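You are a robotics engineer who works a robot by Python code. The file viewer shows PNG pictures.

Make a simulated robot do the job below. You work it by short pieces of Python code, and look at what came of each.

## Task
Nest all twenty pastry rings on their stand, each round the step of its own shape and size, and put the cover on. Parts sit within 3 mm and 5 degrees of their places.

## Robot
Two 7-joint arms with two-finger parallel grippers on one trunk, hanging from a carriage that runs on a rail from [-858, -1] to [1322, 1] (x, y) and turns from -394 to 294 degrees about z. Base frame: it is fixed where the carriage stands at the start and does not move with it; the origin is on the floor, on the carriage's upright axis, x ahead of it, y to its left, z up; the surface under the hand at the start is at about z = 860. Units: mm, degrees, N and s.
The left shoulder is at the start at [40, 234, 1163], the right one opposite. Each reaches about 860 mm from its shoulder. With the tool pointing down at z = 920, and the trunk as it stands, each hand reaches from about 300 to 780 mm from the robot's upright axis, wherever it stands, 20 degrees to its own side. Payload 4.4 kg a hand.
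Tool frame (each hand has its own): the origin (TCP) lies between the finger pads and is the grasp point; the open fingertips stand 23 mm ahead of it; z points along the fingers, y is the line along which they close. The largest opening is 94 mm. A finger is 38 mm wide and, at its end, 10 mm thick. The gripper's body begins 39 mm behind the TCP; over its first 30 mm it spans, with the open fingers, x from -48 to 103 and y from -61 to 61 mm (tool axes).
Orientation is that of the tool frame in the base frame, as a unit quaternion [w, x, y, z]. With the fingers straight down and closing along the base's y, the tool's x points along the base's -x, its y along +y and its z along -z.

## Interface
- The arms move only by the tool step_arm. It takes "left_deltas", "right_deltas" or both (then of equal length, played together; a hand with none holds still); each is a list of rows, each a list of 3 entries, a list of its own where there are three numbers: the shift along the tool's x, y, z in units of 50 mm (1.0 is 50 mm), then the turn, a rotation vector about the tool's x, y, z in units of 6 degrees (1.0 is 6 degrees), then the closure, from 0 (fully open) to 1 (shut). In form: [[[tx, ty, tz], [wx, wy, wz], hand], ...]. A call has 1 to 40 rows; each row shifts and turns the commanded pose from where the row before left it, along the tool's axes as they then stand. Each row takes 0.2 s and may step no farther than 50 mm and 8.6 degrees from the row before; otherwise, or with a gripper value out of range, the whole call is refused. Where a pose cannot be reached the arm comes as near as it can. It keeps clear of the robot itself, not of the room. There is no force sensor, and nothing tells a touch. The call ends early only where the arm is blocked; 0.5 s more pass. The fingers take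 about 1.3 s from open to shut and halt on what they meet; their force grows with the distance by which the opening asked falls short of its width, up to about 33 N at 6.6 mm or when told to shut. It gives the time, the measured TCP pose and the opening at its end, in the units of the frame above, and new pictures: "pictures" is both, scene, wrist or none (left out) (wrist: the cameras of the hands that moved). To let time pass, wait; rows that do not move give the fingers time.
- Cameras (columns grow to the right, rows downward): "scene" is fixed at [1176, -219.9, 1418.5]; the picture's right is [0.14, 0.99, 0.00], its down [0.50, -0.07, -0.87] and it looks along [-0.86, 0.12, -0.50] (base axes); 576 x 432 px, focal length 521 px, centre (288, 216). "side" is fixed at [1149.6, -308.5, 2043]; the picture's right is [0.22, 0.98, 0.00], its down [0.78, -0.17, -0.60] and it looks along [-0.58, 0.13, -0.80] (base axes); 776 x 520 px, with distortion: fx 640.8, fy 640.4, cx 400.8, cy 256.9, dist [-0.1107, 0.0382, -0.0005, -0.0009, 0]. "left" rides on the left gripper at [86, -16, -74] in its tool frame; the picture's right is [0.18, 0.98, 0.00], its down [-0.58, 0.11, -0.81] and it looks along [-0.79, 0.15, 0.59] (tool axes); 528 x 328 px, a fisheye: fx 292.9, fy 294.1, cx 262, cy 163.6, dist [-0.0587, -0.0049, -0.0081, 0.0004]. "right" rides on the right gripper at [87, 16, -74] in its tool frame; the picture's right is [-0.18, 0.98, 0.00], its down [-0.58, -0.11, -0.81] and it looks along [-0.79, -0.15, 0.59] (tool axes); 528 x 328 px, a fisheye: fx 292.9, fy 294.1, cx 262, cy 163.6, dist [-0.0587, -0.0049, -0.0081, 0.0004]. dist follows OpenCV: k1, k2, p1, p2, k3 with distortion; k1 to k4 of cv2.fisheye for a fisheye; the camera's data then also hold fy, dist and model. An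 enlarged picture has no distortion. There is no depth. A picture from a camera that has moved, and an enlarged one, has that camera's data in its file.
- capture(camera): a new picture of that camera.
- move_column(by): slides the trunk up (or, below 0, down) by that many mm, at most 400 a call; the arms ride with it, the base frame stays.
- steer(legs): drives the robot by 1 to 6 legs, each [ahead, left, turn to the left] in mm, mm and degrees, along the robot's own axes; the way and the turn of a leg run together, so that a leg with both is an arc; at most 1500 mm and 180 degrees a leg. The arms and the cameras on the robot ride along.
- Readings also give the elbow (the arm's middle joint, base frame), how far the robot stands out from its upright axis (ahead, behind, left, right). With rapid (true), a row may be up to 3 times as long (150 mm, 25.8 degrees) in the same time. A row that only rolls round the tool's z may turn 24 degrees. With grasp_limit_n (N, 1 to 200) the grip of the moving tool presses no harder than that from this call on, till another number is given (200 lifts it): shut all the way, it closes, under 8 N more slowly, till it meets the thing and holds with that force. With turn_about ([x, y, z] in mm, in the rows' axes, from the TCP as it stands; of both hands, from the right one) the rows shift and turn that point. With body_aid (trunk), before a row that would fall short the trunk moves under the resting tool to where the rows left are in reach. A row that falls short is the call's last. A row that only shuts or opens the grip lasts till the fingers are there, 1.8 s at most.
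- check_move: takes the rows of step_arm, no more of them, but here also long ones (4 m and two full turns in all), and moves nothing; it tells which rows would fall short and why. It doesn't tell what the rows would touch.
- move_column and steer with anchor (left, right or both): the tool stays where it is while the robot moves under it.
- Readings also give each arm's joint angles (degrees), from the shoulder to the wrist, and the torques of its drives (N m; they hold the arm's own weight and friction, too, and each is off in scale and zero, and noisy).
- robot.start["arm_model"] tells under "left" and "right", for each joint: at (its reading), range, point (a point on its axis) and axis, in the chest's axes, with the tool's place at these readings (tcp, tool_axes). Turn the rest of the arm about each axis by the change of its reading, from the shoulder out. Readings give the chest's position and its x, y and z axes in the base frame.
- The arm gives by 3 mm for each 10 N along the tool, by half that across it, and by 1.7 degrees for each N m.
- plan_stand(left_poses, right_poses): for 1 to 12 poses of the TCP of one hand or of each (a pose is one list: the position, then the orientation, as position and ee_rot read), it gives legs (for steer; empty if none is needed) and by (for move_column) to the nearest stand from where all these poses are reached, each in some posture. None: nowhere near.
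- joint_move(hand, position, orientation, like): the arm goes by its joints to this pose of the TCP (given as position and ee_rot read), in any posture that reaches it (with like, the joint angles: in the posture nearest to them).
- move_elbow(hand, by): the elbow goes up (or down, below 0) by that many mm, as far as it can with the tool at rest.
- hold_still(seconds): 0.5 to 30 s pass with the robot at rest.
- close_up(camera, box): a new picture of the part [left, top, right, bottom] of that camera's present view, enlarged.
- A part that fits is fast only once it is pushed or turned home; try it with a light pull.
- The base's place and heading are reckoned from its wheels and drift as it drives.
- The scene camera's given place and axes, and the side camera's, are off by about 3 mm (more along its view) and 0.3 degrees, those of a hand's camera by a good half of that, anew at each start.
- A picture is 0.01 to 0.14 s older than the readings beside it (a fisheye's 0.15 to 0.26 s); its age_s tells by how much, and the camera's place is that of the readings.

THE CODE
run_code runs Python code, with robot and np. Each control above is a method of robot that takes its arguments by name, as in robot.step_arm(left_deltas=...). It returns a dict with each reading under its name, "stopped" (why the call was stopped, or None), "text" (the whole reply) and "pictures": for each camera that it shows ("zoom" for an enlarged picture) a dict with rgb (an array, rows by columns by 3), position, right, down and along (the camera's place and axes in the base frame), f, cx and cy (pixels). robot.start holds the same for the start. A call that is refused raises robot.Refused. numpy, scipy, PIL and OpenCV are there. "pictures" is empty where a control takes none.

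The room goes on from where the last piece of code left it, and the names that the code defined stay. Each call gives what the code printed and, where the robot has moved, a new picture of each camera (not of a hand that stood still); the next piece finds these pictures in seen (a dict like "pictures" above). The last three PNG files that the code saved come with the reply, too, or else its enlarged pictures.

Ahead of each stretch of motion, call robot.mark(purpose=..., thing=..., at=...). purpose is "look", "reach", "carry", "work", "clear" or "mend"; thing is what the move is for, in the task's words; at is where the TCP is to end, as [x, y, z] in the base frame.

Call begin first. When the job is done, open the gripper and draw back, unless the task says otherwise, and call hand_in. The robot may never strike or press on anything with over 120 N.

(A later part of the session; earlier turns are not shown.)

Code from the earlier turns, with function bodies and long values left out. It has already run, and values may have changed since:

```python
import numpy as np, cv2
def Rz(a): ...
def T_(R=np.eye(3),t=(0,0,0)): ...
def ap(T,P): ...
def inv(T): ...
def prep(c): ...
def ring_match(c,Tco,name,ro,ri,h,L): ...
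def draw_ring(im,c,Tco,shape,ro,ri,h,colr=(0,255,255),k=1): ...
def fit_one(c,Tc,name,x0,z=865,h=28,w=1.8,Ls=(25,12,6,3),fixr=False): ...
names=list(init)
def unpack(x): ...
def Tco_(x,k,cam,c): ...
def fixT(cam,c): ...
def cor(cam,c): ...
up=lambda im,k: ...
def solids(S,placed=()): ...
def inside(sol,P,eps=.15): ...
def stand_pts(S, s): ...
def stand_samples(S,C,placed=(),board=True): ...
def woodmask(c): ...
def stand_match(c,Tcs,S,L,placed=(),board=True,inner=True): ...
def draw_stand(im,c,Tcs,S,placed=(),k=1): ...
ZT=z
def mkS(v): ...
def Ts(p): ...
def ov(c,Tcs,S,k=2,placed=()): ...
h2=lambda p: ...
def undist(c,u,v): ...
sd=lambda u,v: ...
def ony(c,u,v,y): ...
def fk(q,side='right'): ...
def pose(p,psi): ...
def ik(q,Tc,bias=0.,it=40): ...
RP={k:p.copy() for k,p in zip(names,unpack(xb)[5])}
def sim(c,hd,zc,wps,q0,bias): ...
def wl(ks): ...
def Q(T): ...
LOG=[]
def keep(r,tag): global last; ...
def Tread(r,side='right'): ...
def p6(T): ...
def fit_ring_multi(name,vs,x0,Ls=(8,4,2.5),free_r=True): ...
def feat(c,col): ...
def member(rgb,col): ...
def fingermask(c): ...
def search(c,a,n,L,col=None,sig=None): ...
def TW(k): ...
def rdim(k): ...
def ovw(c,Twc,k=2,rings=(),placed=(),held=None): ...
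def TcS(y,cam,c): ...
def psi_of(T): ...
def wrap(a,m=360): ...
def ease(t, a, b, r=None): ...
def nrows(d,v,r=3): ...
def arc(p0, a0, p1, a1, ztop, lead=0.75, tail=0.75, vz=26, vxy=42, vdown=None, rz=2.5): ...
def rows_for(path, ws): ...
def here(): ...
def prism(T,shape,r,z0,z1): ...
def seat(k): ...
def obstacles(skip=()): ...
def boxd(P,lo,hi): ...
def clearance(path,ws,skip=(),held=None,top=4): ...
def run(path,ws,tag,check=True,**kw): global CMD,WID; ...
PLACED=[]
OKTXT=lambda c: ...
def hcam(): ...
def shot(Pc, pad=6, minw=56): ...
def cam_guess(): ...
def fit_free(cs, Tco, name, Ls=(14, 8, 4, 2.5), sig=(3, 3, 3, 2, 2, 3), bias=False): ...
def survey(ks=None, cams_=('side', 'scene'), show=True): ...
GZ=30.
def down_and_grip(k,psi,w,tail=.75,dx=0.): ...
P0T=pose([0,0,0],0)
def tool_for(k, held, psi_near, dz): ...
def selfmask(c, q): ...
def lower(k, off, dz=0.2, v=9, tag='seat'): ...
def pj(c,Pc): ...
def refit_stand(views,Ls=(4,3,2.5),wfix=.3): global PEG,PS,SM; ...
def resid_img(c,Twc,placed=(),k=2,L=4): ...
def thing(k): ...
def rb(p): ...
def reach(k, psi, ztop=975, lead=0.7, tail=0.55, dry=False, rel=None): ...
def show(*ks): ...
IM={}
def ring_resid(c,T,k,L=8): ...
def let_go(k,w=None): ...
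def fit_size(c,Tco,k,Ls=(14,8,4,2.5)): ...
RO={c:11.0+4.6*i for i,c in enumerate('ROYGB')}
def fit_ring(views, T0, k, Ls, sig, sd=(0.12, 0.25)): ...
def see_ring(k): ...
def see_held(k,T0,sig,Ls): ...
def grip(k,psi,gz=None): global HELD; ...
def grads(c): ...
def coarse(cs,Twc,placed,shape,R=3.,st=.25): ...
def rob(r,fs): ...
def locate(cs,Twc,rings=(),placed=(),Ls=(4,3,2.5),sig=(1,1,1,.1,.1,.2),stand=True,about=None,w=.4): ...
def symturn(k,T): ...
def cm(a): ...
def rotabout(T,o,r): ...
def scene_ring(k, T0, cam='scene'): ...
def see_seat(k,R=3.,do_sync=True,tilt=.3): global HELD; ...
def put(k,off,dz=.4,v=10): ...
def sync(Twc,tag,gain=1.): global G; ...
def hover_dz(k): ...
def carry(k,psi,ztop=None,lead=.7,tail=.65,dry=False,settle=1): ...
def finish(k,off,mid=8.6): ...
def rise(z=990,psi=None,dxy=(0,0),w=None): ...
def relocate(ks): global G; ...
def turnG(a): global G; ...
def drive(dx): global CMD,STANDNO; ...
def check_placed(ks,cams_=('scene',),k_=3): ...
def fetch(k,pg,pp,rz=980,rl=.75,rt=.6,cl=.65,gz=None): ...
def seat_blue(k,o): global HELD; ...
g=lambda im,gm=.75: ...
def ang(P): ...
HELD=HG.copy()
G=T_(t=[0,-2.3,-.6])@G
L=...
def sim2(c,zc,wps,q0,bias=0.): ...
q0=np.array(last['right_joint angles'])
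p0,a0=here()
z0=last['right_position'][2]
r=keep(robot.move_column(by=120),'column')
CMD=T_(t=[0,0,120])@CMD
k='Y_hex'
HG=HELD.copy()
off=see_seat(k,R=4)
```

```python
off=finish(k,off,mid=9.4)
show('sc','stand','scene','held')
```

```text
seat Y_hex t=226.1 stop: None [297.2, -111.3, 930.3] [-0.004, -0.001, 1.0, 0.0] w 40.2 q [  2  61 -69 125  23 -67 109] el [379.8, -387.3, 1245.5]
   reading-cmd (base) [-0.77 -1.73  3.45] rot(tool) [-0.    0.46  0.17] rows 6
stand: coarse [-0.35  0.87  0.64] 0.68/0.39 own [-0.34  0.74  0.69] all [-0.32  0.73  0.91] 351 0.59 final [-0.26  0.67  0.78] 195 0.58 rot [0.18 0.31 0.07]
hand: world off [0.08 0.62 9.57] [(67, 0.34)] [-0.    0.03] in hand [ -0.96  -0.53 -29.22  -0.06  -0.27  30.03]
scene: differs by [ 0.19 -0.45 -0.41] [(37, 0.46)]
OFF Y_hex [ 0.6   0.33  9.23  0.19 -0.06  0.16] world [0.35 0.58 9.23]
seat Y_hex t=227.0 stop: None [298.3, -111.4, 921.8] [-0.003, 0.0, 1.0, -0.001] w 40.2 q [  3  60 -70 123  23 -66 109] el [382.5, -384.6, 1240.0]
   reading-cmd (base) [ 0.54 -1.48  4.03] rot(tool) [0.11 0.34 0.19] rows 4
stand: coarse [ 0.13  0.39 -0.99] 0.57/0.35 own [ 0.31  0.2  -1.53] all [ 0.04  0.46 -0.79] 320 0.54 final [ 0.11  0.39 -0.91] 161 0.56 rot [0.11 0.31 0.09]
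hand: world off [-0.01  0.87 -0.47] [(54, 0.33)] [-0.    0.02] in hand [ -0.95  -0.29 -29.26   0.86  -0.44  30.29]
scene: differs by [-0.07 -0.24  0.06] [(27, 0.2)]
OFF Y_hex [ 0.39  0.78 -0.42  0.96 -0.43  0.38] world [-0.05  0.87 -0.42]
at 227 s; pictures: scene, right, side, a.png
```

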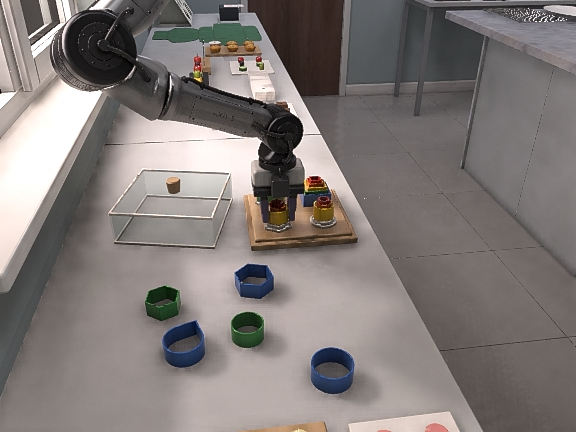

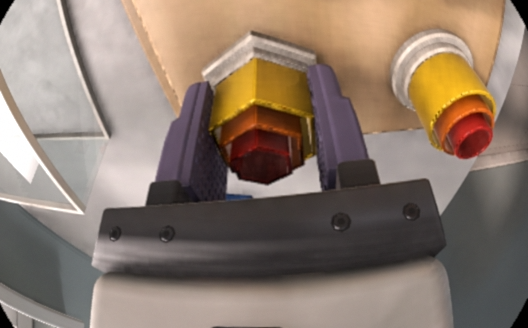

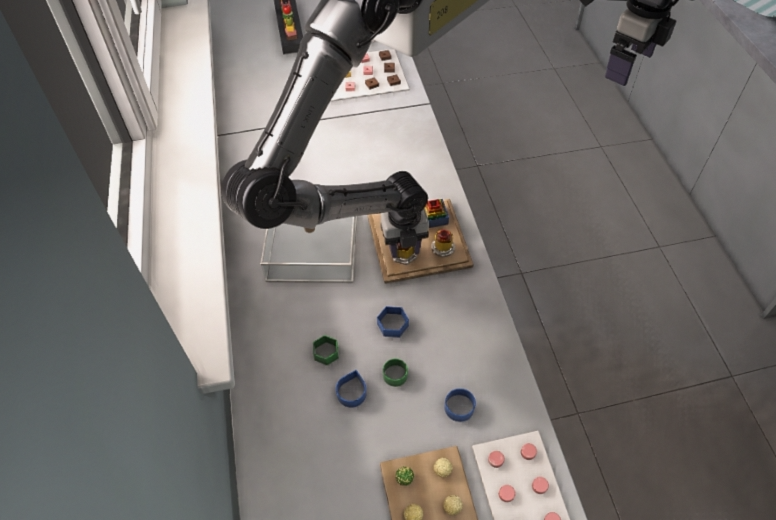

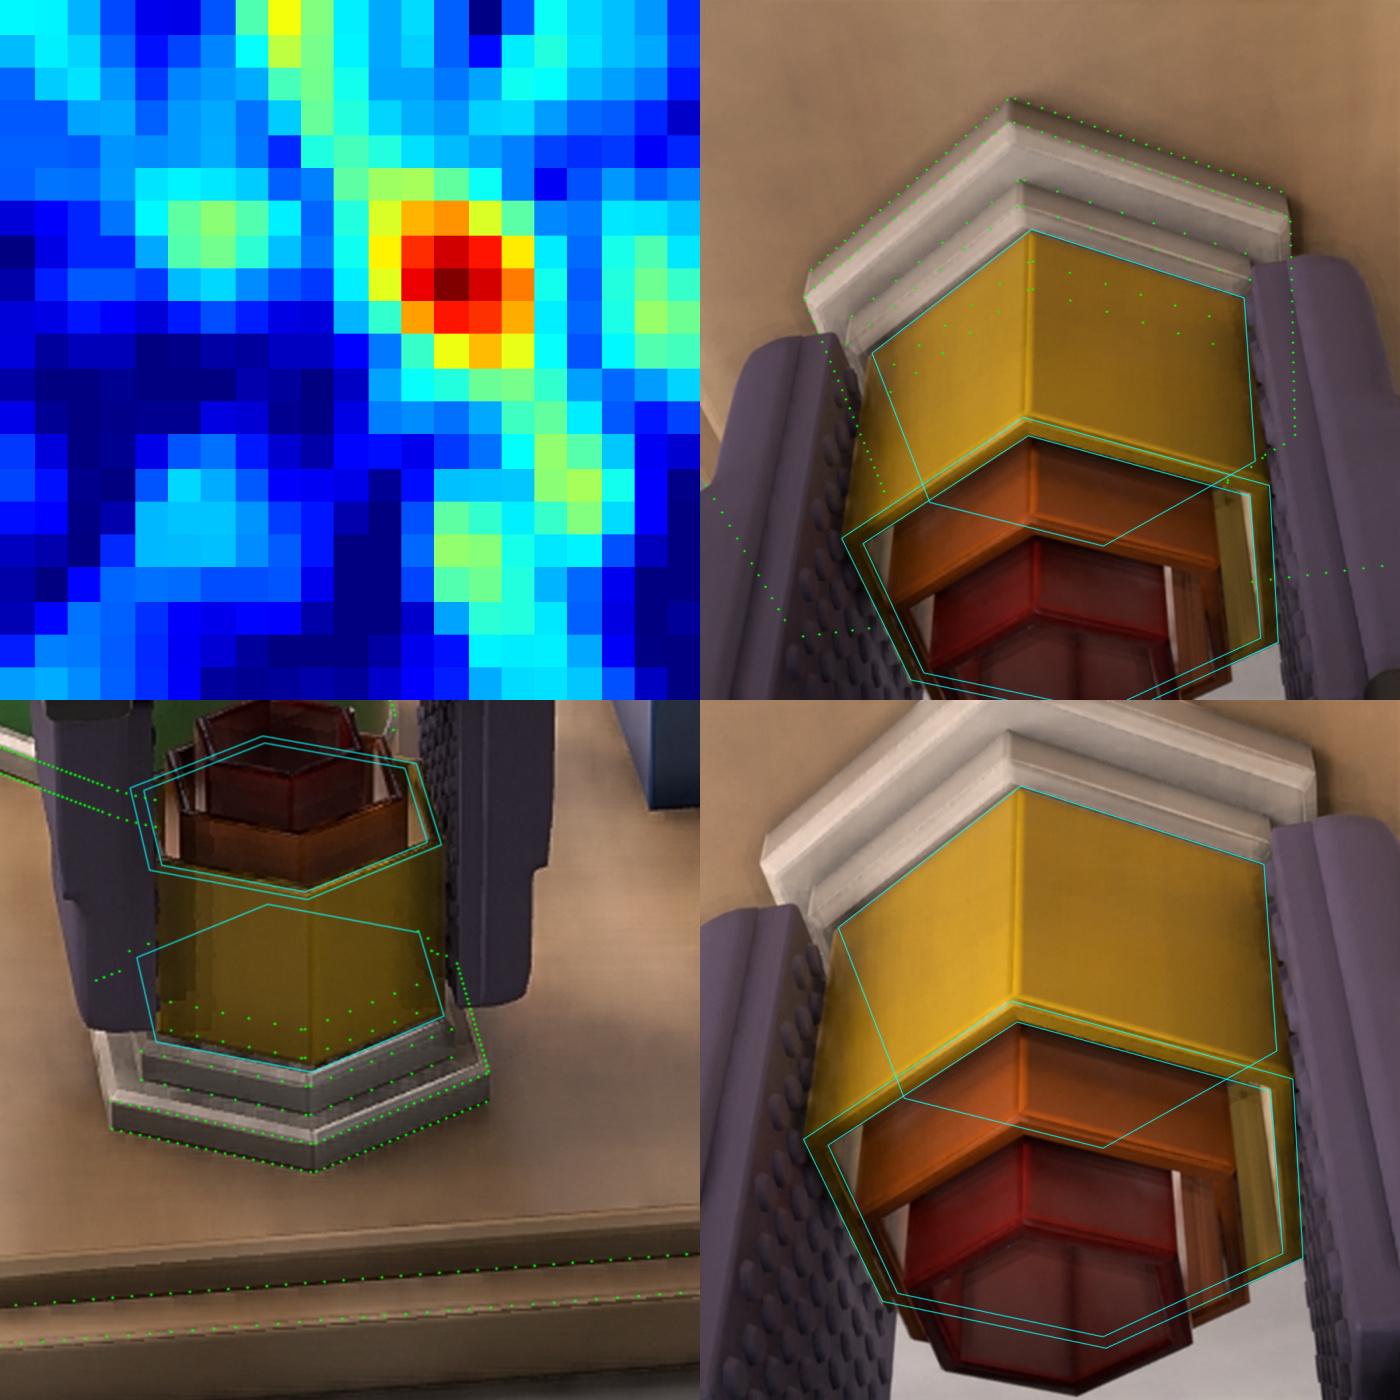

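```python
let_go(k)
k='G_hex'
reach(k,-7,ztop=980,lead=.8,tail=.6);see_ring(k)
grip(k,RP[k][2]-30);HG=HELD.copy()
carry(k,0,lead=.7,settle=2)
off=see_seat(k,R=4)
print('with grip pose',p6(inv(seat(k))@G@CMD@HG))
show('sc','stand','scene','held')
```

```text
open Y_hex t=227.8 stop: None [296.1, -110.1, 920.5] [-0.004, 0.0, 1.0, -0.001] w 57.2 q [  3  60 -70 123  23 -66 109] el [382.4, -381.7, 1240.8]
   reading-cmd (base) [-1.66 -0.18  2.73] rot(tool) [0.11 0.46 0.19] rows 1
clear [('Y_hex', (7.4, 'tip', 2.0)), ('peg_hex', (9.1, 'tip', 0.5)), ('O_hex', (12.0, 'tip', 2.0)), ('G_hex', (15.1, 'tip', 17.0))] 18
reach G_hex t=231.7 stop: None [496.3, -321.7, 921.6] [-0.002, 0.06, 0.998, -0.002] w 66.3 q [  0  83 -65  95  65 -28  70] el [411.5, -434.8, 1376.1]
   reading-cmd (base) [-2.38 -0.97  2.89] rot(tool) [0.24 0.22 0.04] rows 18
see G_hex [(111, 0.15)] off(world) [0.2  0.38 0.14] yaw 0.0 size [-0.06 -0.06]
clear [('G_hex', (7.8, 'tip', 5.0)), ('B_drop', (38.6, 'finger', 5.0)), ('B_hex', (68.1, 'rail', 5.0))]
grip G_hex t=234.7 stop: None [498.1, -322.1, 888.6] [-0.001, 0.06, 0.998, -0.002] w 49.0 q [  1  78 -65  89  66 -28  67] el [406.6, -428.7, 1345.6]
   reading-cmd (base) [-0.87 -2.44  2.76] rot(tool) [0.24 0.1  0.09] rows 6
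held G_hex [(95, 0.37)] [ -0.5   -0.55 -29.3   -0.    -0.05  29.77] size [0.03 0.09]
clear [('R_hex', (7.0, 'ring', 17.0)), ('O_hex', (13.0, 'ring', 17.0)), ('Y_hex', (19.0, 'ring', 17.0)), ('peg_hex', (28.5, 'ring', 17.0))] 19
carry G_hex t=238.6 stop: None [296.7, -110.8, 967.1] [-0.003, -0.002, 1.0, 0.0] w 49.0 q [  4  65 -69 132  25 -71 111] el [394.3, -392.7, 1261.3]
   reading-cmd (base) [-0.46 -0.33  2.32] rot(tool) [-0.    0.34  0.15] rows 19
stand: coarse [-0.85  1.17 -0.6 ] 0.87/0.55 own [-0.98  1.08 -0.23] all [-0.69  1.01 -0.26] 354 0.45 final [-0.68  1.   -0.27] 206 0.40 rot [ 0.18  0.3  -0.05]
hand: world off [-0.95  1.05 52.36] [(91, 0.28)] [-0.01 -0.  ] in hand [ -0.6   -0.59 -29.18   0.05  -0.13  29.91]
scene: differs by [-0.05  0.67  0.24] [(43, 0.32)]
OFF G_hex [-0.42  1.48 52.55  0.31  0.03  0.09] world [-1.1   1.07 52.55]
with grip pose [-0.09  1.21 52.23 -0.02 -0.05 -0.03]
at 239 s; pictures: scene, right, side, a.png
```

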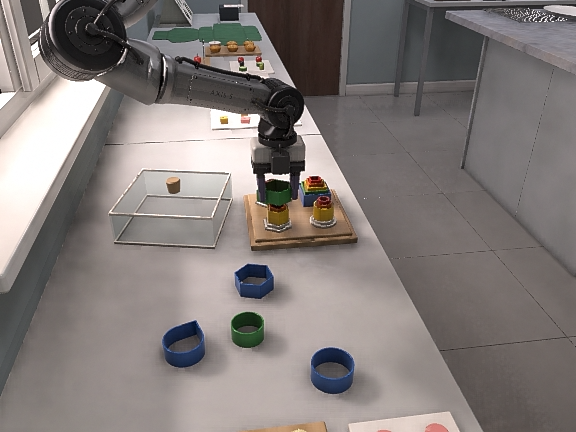

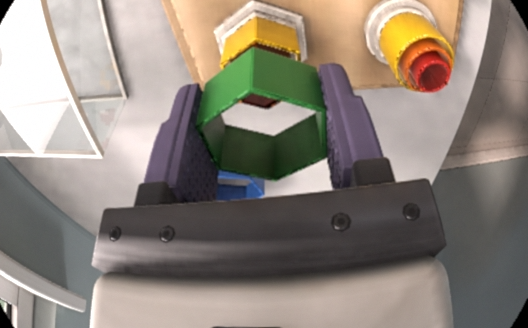

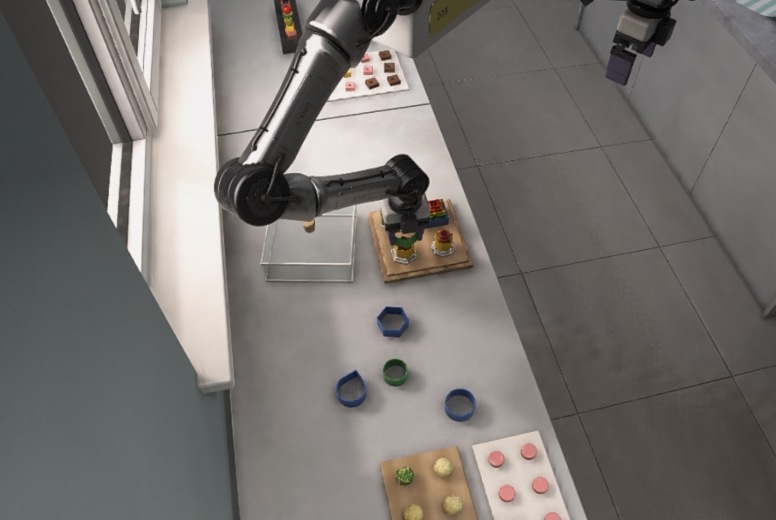

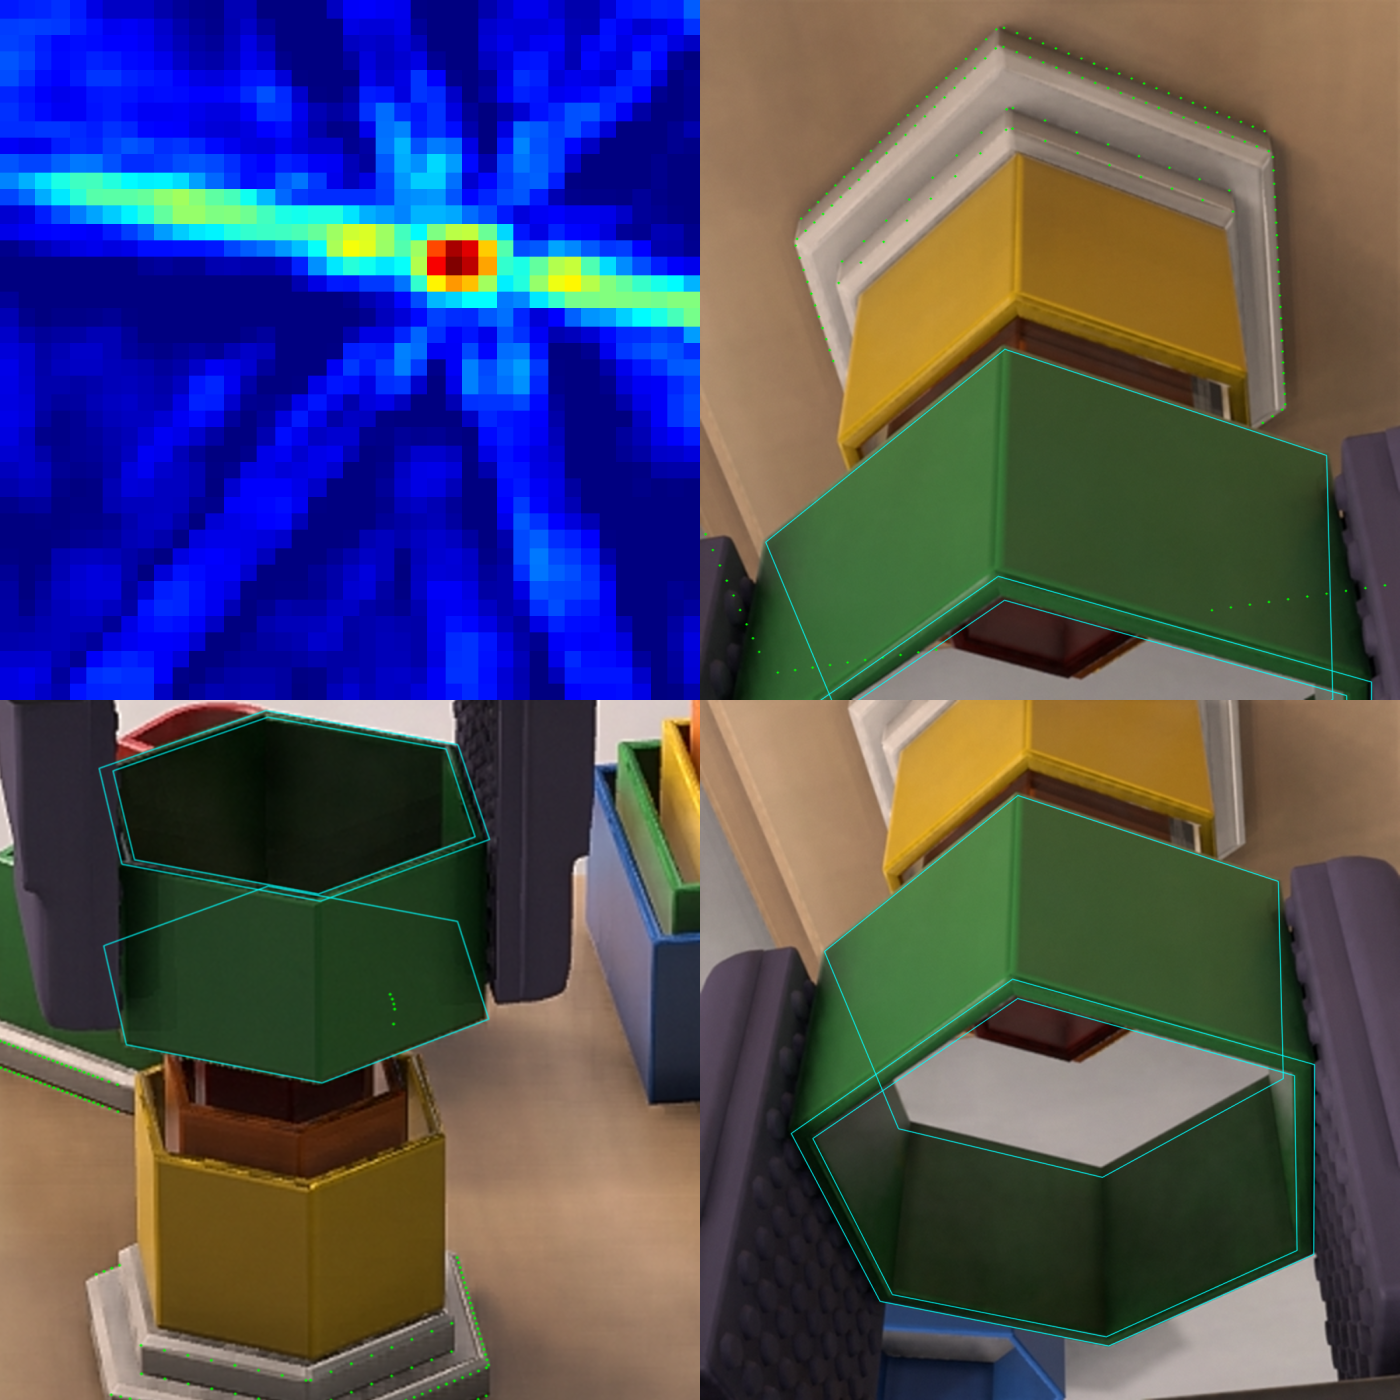

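```python
off=finish(k,off,mid=9.4)
show('sc','stand','scene','held')
```

```text
seat G_hex t=240.1 stop: None [298.0, -111.3, 924.3] [-0.003, -0.002, 1.0, 0.0] w 49.0 q [  4  61 -71 124  23 -66 109] el [382.4, -382.8, 1245.0]
   reading-cmd (base) [-0.27  0.24  2.67] rot(tool) [-0.    0.34  0.06] rows 7
stand: coarse [ 0.25 -0.06  1.25] 0.70/0.38 own [ 0.46 -0.16  0.97] all [ 0.47 -0.16  1.16] 322 0.61 final [ 0.51 -0.21  1.05] 165 0.66 rot [0.09 0.28 0.08]
hand: world off [ 0.57 -0.41 10.29] [(59, 0.27)] [0.03 0.03] in hand [ -0.71  -0.72 -29.15   0.12  -0.11  30.03]
scene: differs by [ 0.23  0.59 -0.27] [(29, 0.3)]
OFF G_hex [ 0.44 -0.76 10.07  0.31  0.06  0.22] world [ 0.76 -0.44 10.07]
seat G_hex t=241.0 stop: None [297.5, -111.6, 914.5] [-0.003, -0.002, 1.0, -0.001] w 49.0 q [  3  60 -71 122  23 -65 109] el [381.5, -385.5, 1241.3]
   reading-cmd (base) [-0.32 -0.32  2.54] rot(tool) [ 0.11  0.34 -0.07] rows 4
stand: coarse [ 0.24 -0.03 -0.86] 0.58/0.36 own [ 0.57 -0.11 -1.39] all [ 0.27  0.21 -0.79] 290 0.59 final [ 0.31  0.15 -0.86] 131 0.71 rot [0.04 0.33 0.18]
hand: world off [ 0.48  0.08 -0.17] [(41, 0.14)] [-0.02 -0.02] in hand [ -0.64  -0.61 -29.09   0.09  -0.68  30.2 ]
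scene: differs by [ 0.04  0.05 -0.06] [(26, 0.19)]
OFF G_hex [ 0.48 -0.19 -0.21  0.12 -0.41  0.4 ] world [ 0.52  0.07 -0.21]
at 241 s; pictures: scene, right, side, a.png
```

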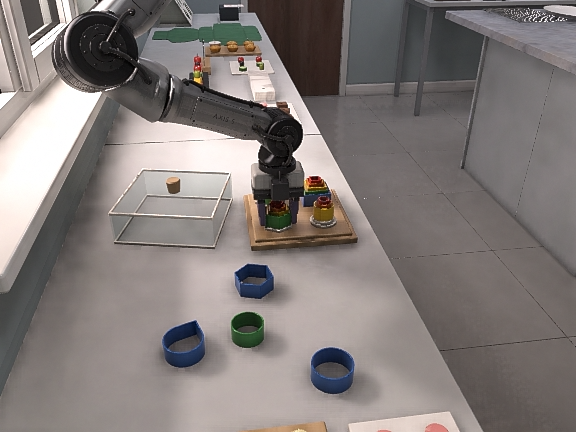

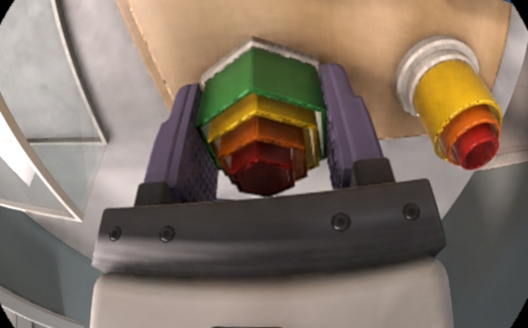

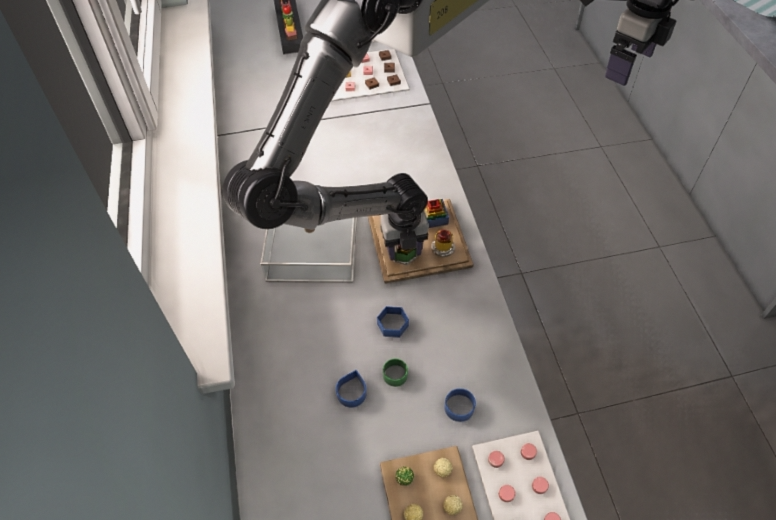

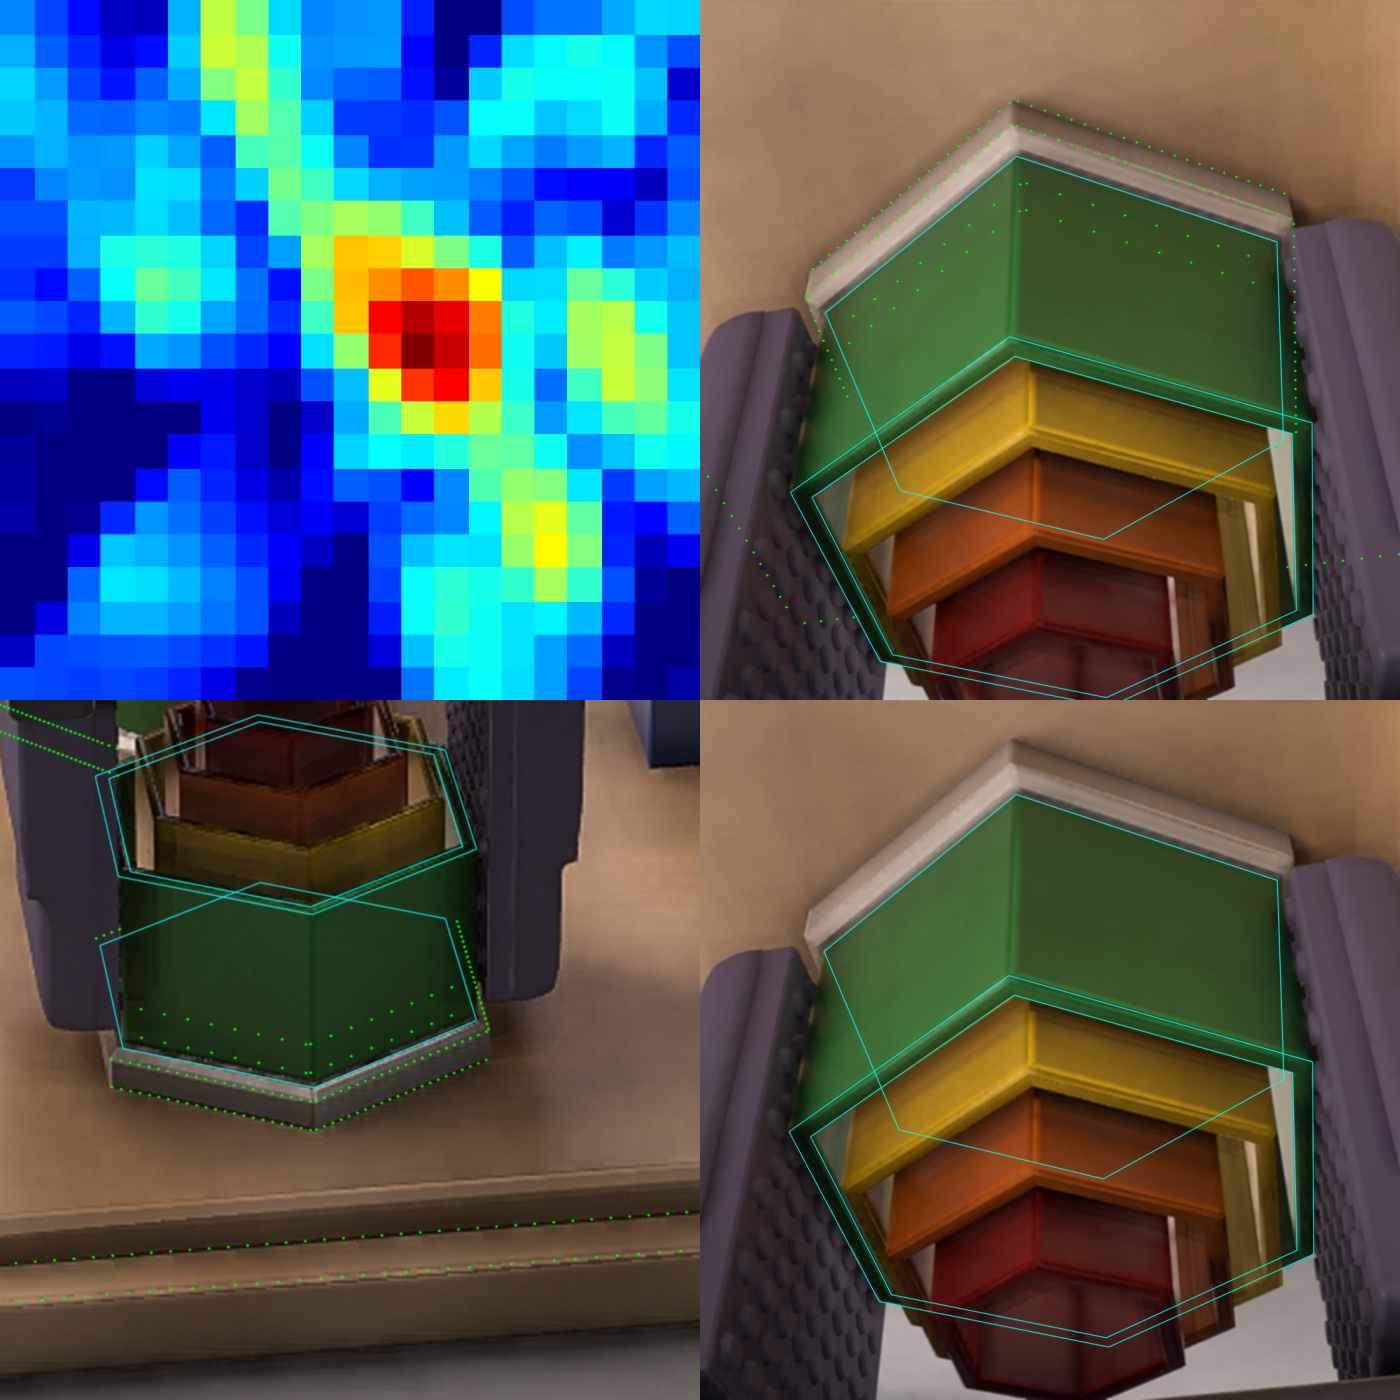

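```python
let_go(k)
k='B_hex'
reach(k,12.8,ztop=976,lead=.8,tail=.6);see_ring(k)
grip(k,RP[k][2]-30);HG=HELD.copy()
carry(k,0,lead=.7,settle=2)
off=see_seat(k,R=4)
print('with grip pose',p6(inv(seat(k))@G@CMD@HG))
show('sc','stand','scene','held')
```

```text
open G_hex t=241.8 stop: None [297.2, -111.6, 915.2] [-0.003, -0.002, 1.0, -0.001] w 66.4 q [  3  60 -71 122  22 -65 109] el [381.5, -385.5, 1241.3]
   reading-cmd (base) [-0.62 -0.32  3.24] rot(tool) [ 0.11  0.34 -0.07] rows 1
clear [('G_hex', (7.8, 'tip', 0.5)), ('peg_hex', (9.5, 'tip', 0.5)), ('Y_hex', (12.4, 'tip', 0.5)), ('board', (14.2, 'tip', 0.5))] 15
reach B_hex t=245.0 stop: None [459.8, -174.5, 919.9] [-0.005, -0.11, 0.994, -0.001] w 75.4 q [ 13  72 -68 106  48 -48  72] el [418.5, -401.4, 1315.6]
   reading-cmd (base) [-0.96 -1.63  1.13] rot(tool) [0.05 0.58 0.22] rows 15
see B_hex [(116, 0.26)] off(world) [0.65 1.11 0.35] yaw 0.4 size [-0.08 -0.08]
clear [('B_hex', (7.8, 'tip', 5.0)), ('cover', (36.4, 'cam', 5.0)), ('G_hex', (44.1, 'cam', 5.0))]
grip B_hex t=248.1 stop: None [460.1, -171.7, 888.2] [0.0, -0.114, 0.993, -0.002] w 58.6 q [ 12  68 -69 101  46 -47  71] el [416.6, -390.2, 1289.5]
   reading-cmd (base) [-1.15 -0.62  2.07] rot(tool) [0.23 0.03 0.14] rows 6
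held B_hex [(93, 0.18)] [  0.13  -0.53 -29.43   0.    -0.07  29.89] size [-0.03 -0.  ]
clear [('R_hex', (7.0, 'ring', 14.0)), ('O_hex', (13.0, 'ring', 14.0)), ('Y_hex', (19.0, 'ring', 14.0)), ('G_hex', (25.0, 'ring', 14.0))] 16
carry B_hex t=251.4 stop: None [295.9, -112.1, 968.5] [-0.004, -0.002, 1.0, -0.001] w 58.6 q [  5  64 -70 131  25 -70 111] el [392.8, -392.3, 1267.0]
   reading-cmd (base) [-0.5  -0.68  3.53] rot(tool) [ 0.11  0.46 -0.08] rows 16
stand: coarse [ 0.03 -0.6  -1.79] 0.72/0.52 own [-0.08 -0.72 -1.11] all [ 0.13 -0.61 -1.15] 292 0.49 final [ 0.16 -0.65 -1.16] 142 0.49 rot [0.08 0.28 0.18]
hand: world off [ 0.04 -0.5  57.32] [(74, 0.13)] [-0.04 -0.06] in hand [  0.16  -0.42 -29.45  -0.    -0.16  29.8 ]
scene: differs by [-0.16  0.57  0.43] [(60, 0.31)]
OFF B_hex [-0.44 -0.28 57.66  0.16  0.05  0.09] world [-0.24 -0.46 57.66]
with grip pose [-0.19 -0.64 57.34 -0.02 -0.07  0.09]
at 251 s; pictures: scene, right, side, a.png
```

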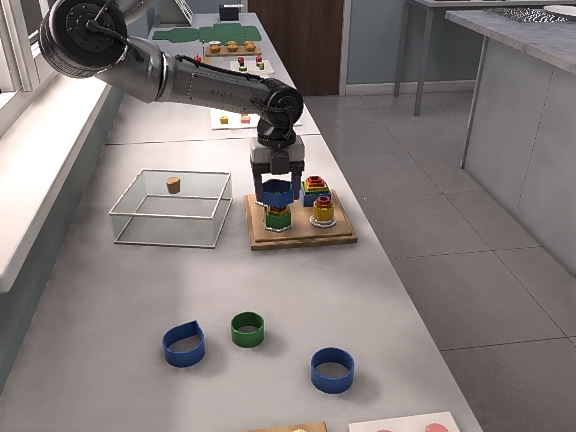

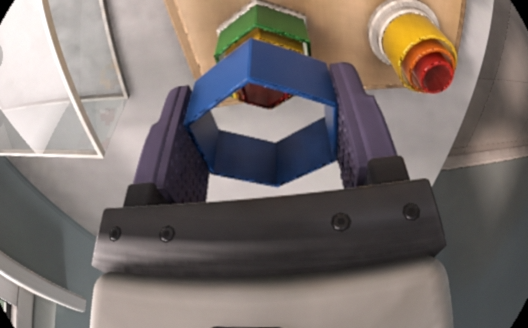

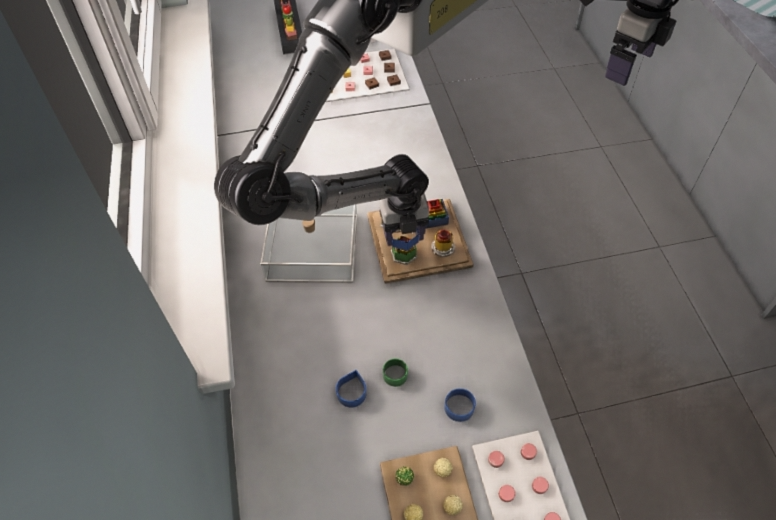

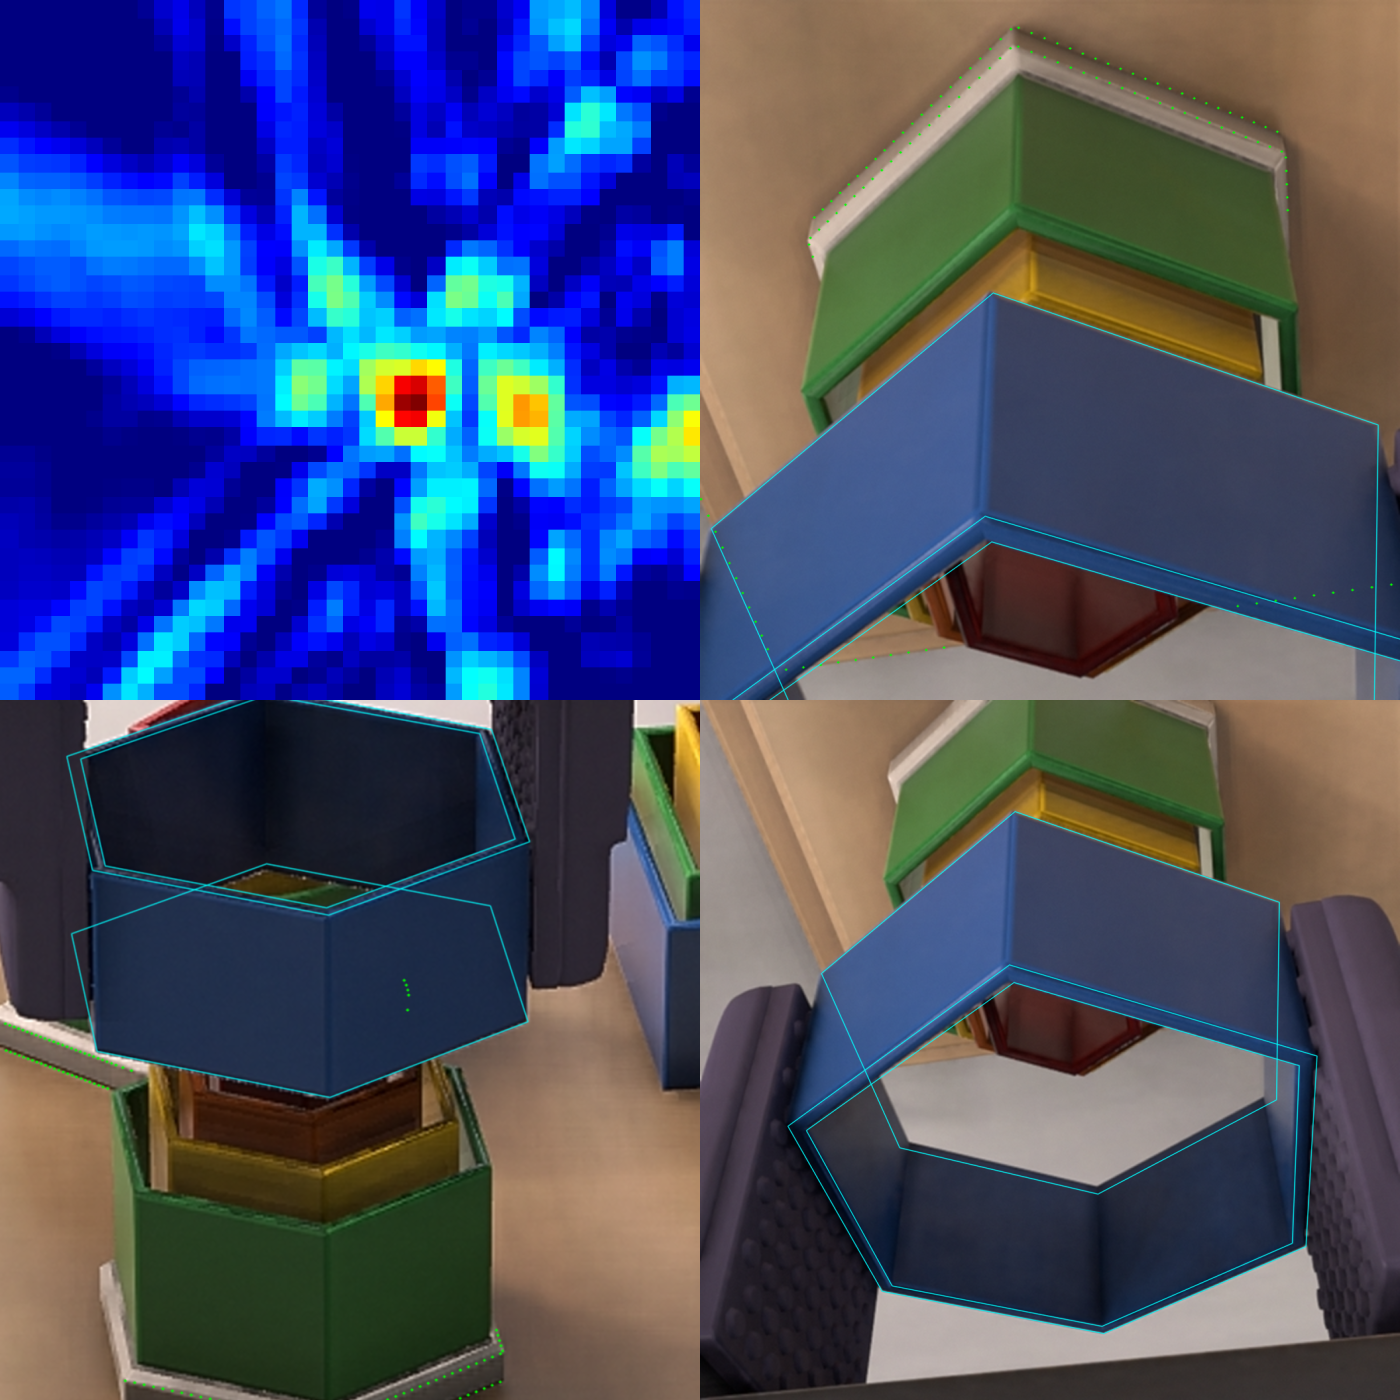

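```python
put(k,off,dz=11,v=13)
off=see_seat(k,R=2.4)
assert np.hypot(*off[:2])<1.5 and abs(off[2]-11)<2,'not centred'
I1=IM['stand']
o=off.copy();o[:2]*=.65;o[2]=11+(off[2]-11)*.7;o[5]*=.6
seat_blue(k,o)
IM['mid']=I1
show('mid','scene','held')
```

```text
seat B_hex t=252.9 stop: None [294.9, -110.6, 921.7] [-0.003, 0.002, 1.0, 0.0] w 58.6 q [  4  60 -71 122  23 -66 110] el [382.7, -385.2, 1240.7]
   reading-cmd (base) [-1.74  0.36  3.39] rot(tool) [-0.    0.34  0.3 ] rows 7
stand: coarse [-0.57  1.09  1.48] 0.71/0.61 own [-0.59  1.07  1.39] all [-0.71  1.18  1.86] 255 0.53 final [-0.71  1.14  1.81] 102 0.24 rot [ 0.04  0.24 -0.3 ]
hand: world off [-0.41  1.   12.42] [(48, 0.1)] [-0.01 -0.02] in hand [  0.16  -0.51 -29.5    0.02  -0.17  29.95]
scene: differs by [ 0.48 -0.2  -0.85] [(44, 0.52)]
OFF B_hex [ 0.6   0.7  11.73  0.13  0.02 -0.24] world [ 0.17  0.91 11.73]
seat B_hex t=254.0 stop: None [296.3, -112.3, 910.0] [-0.003, 0.002, 1.0, 0.0] w 58.6 q [  3  59 -71 120  22 -65 109] el [381.3, -381.4, 1234.7]
   reading-cmd (base) [-0.23 -0.75  3.1 ] rot(tool) [-0.    0.34  0.44] rows 5
held B_hex [(46, 0.14)] [  0.37  -0.55 -29.89   0.38  -0.27  30.33] size [-0.02 -0.02]
slip [ 0.21 -0.04 -0.39  0.36 -0.1   0.38] by command [-0.18  0.35  0.61] scene differs [ 0.13 -0.03 -0.23] [(39, 0.25)]
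at 254 s; pictures: scene, right, side, a.png
```

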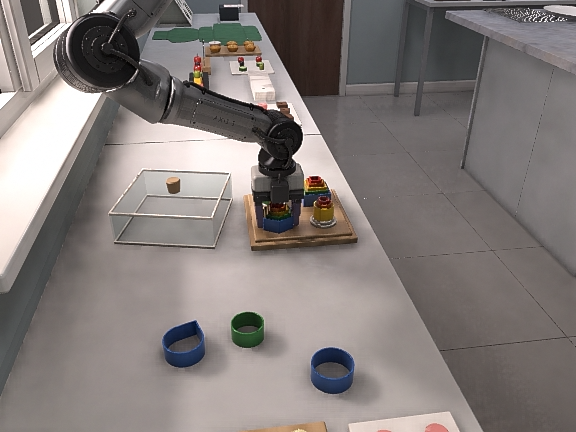

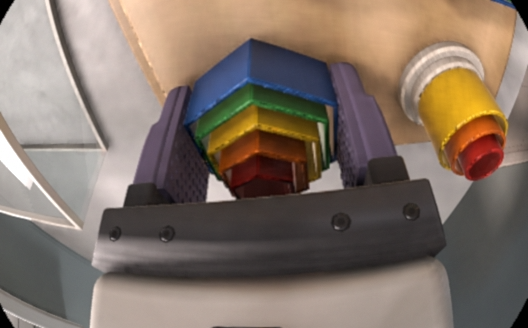

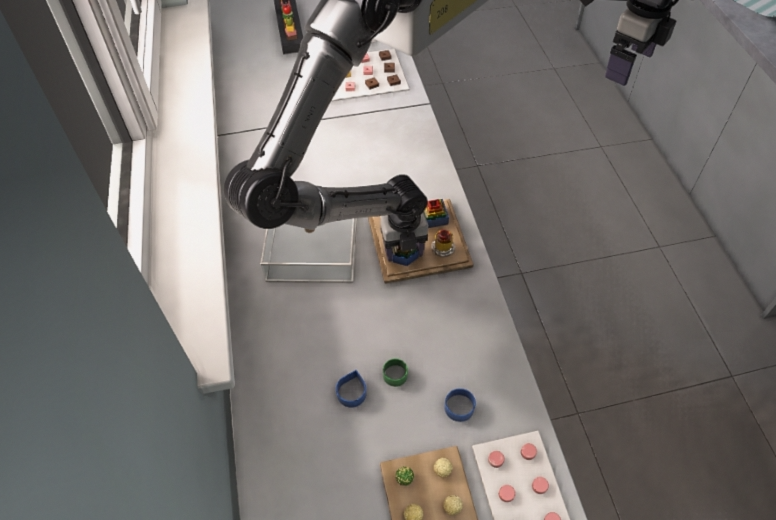

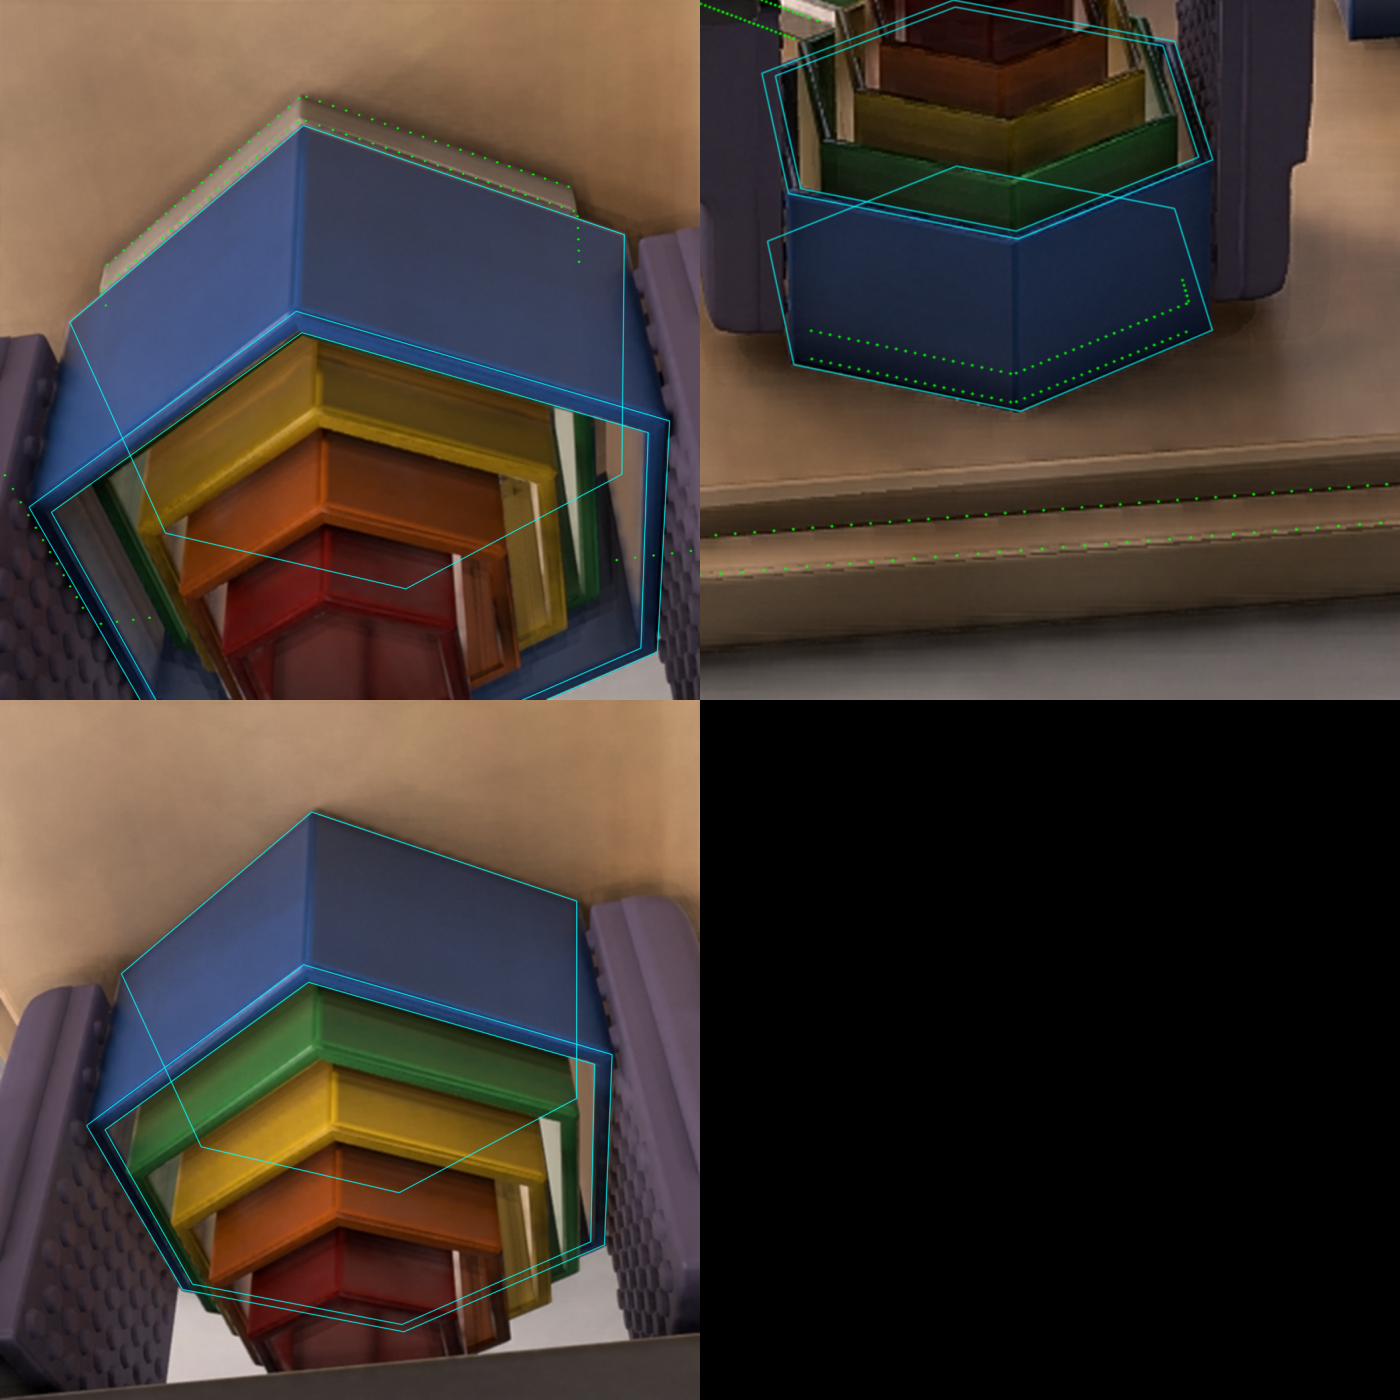

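```python
let_go(k,w=2*RO['B']+14)
k='G_round'
reach(k,5,ztop=976,lead=.85,tail=.6);see_ring(k)
grip(k,5);HG=HELD.copy()
carry(k,5,lead=.7,settle=2)
off=see_seat(k,R=4)
print('with grip pose',(G@CMD@HG)[:3,3]-seat(k)[:3,3])
show('sc','stand','scene','held')
```

```text
open B_hex t=254.8 stop: None [296.2, -112.0, 910.2] [-0.003, 0.002, 1.0, 0.0] w 72.4 q [  3  59 -71 120  22 -65 109] el [377.1, -380.3, 1233.4]
   reading-cmd (base) [-0.33 -0.45  3.3 ] rot(tool) [-0.    0.34  0.44] rows 1
clear [('B_hex', (6.1, 'tip', 2.0)), ('peg_hex', (9.3, 'tip', 0.5)), ('board', (9.3, 'tip', 0.5)), ('G_hex', (10.7, 'tip', 2.0))] 18
reach G_round t=258.7 stop: None [577.8, -195.0, 920.1] [-0.004, -0.044, 0.999, 0.002] w 66.5 q [ 19  69 -62  86  68 -49  53] el [433.2, -381.5, 1306.6]
   reading-cmd (base) [-1.66 -1.98  1.98] rot(tool) [-0.25  0.45  0.07] rows 18
see G_round [(116, 2.56)] off(world) [0.39 0.45 0.75] yaw 0.0 size [0.03 0.06]
Traceback (most recent call last):
  File "code88", line 3, in <module>
    reach(k,5,ztop=976,lead=.85,tail=.6);see_ring(k)
                                         ~~~~~~~~^^^
AssertionError: ring not as expected
at 259 s; pictures: scene, right, side, 700_zoom.png
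```

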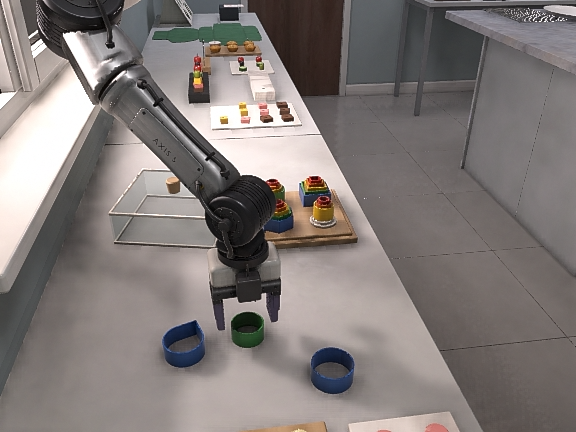

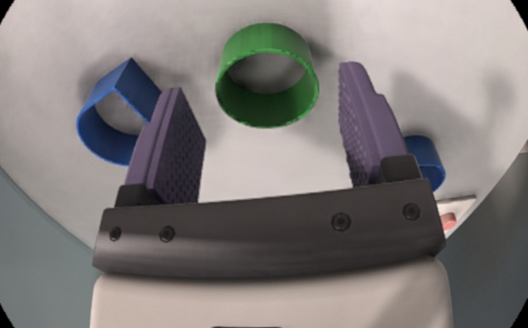

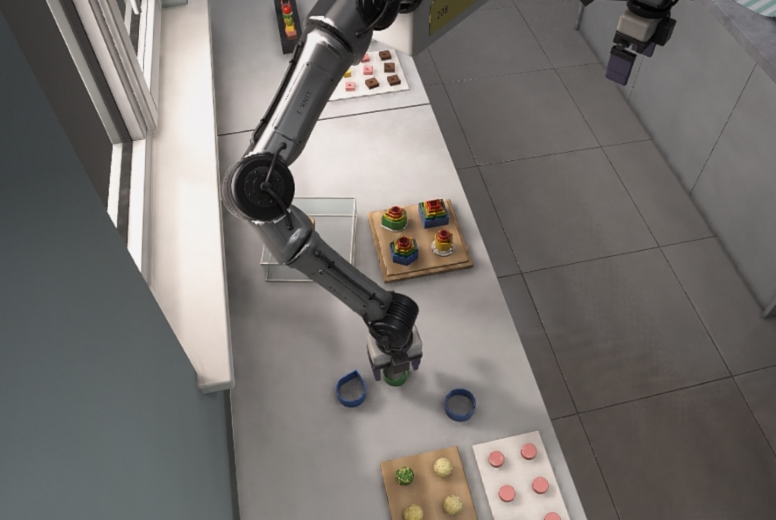

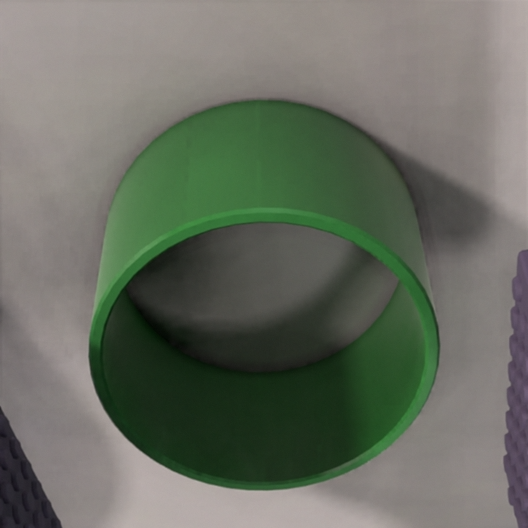

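```python
try: see_ring(k)
except AssertionError as e: print('assert',e)
print(list(IM))
show('ring') if 'ring' in IM else None
```

```text
see G_round [(116, 2.52)] off(world) [0.39 0.45 0.75] yaw 0.0 size [0.03 0.06]
assert ring not as expected
['see', 'held', 'stand', 'stand2', 'scene', 'score', 'sc', 'rel', 'prev', 'prev2', 'board', 'b0', 'b1', 'm', 'mid']
at 259 s; pictures: 702_zoom.png
```

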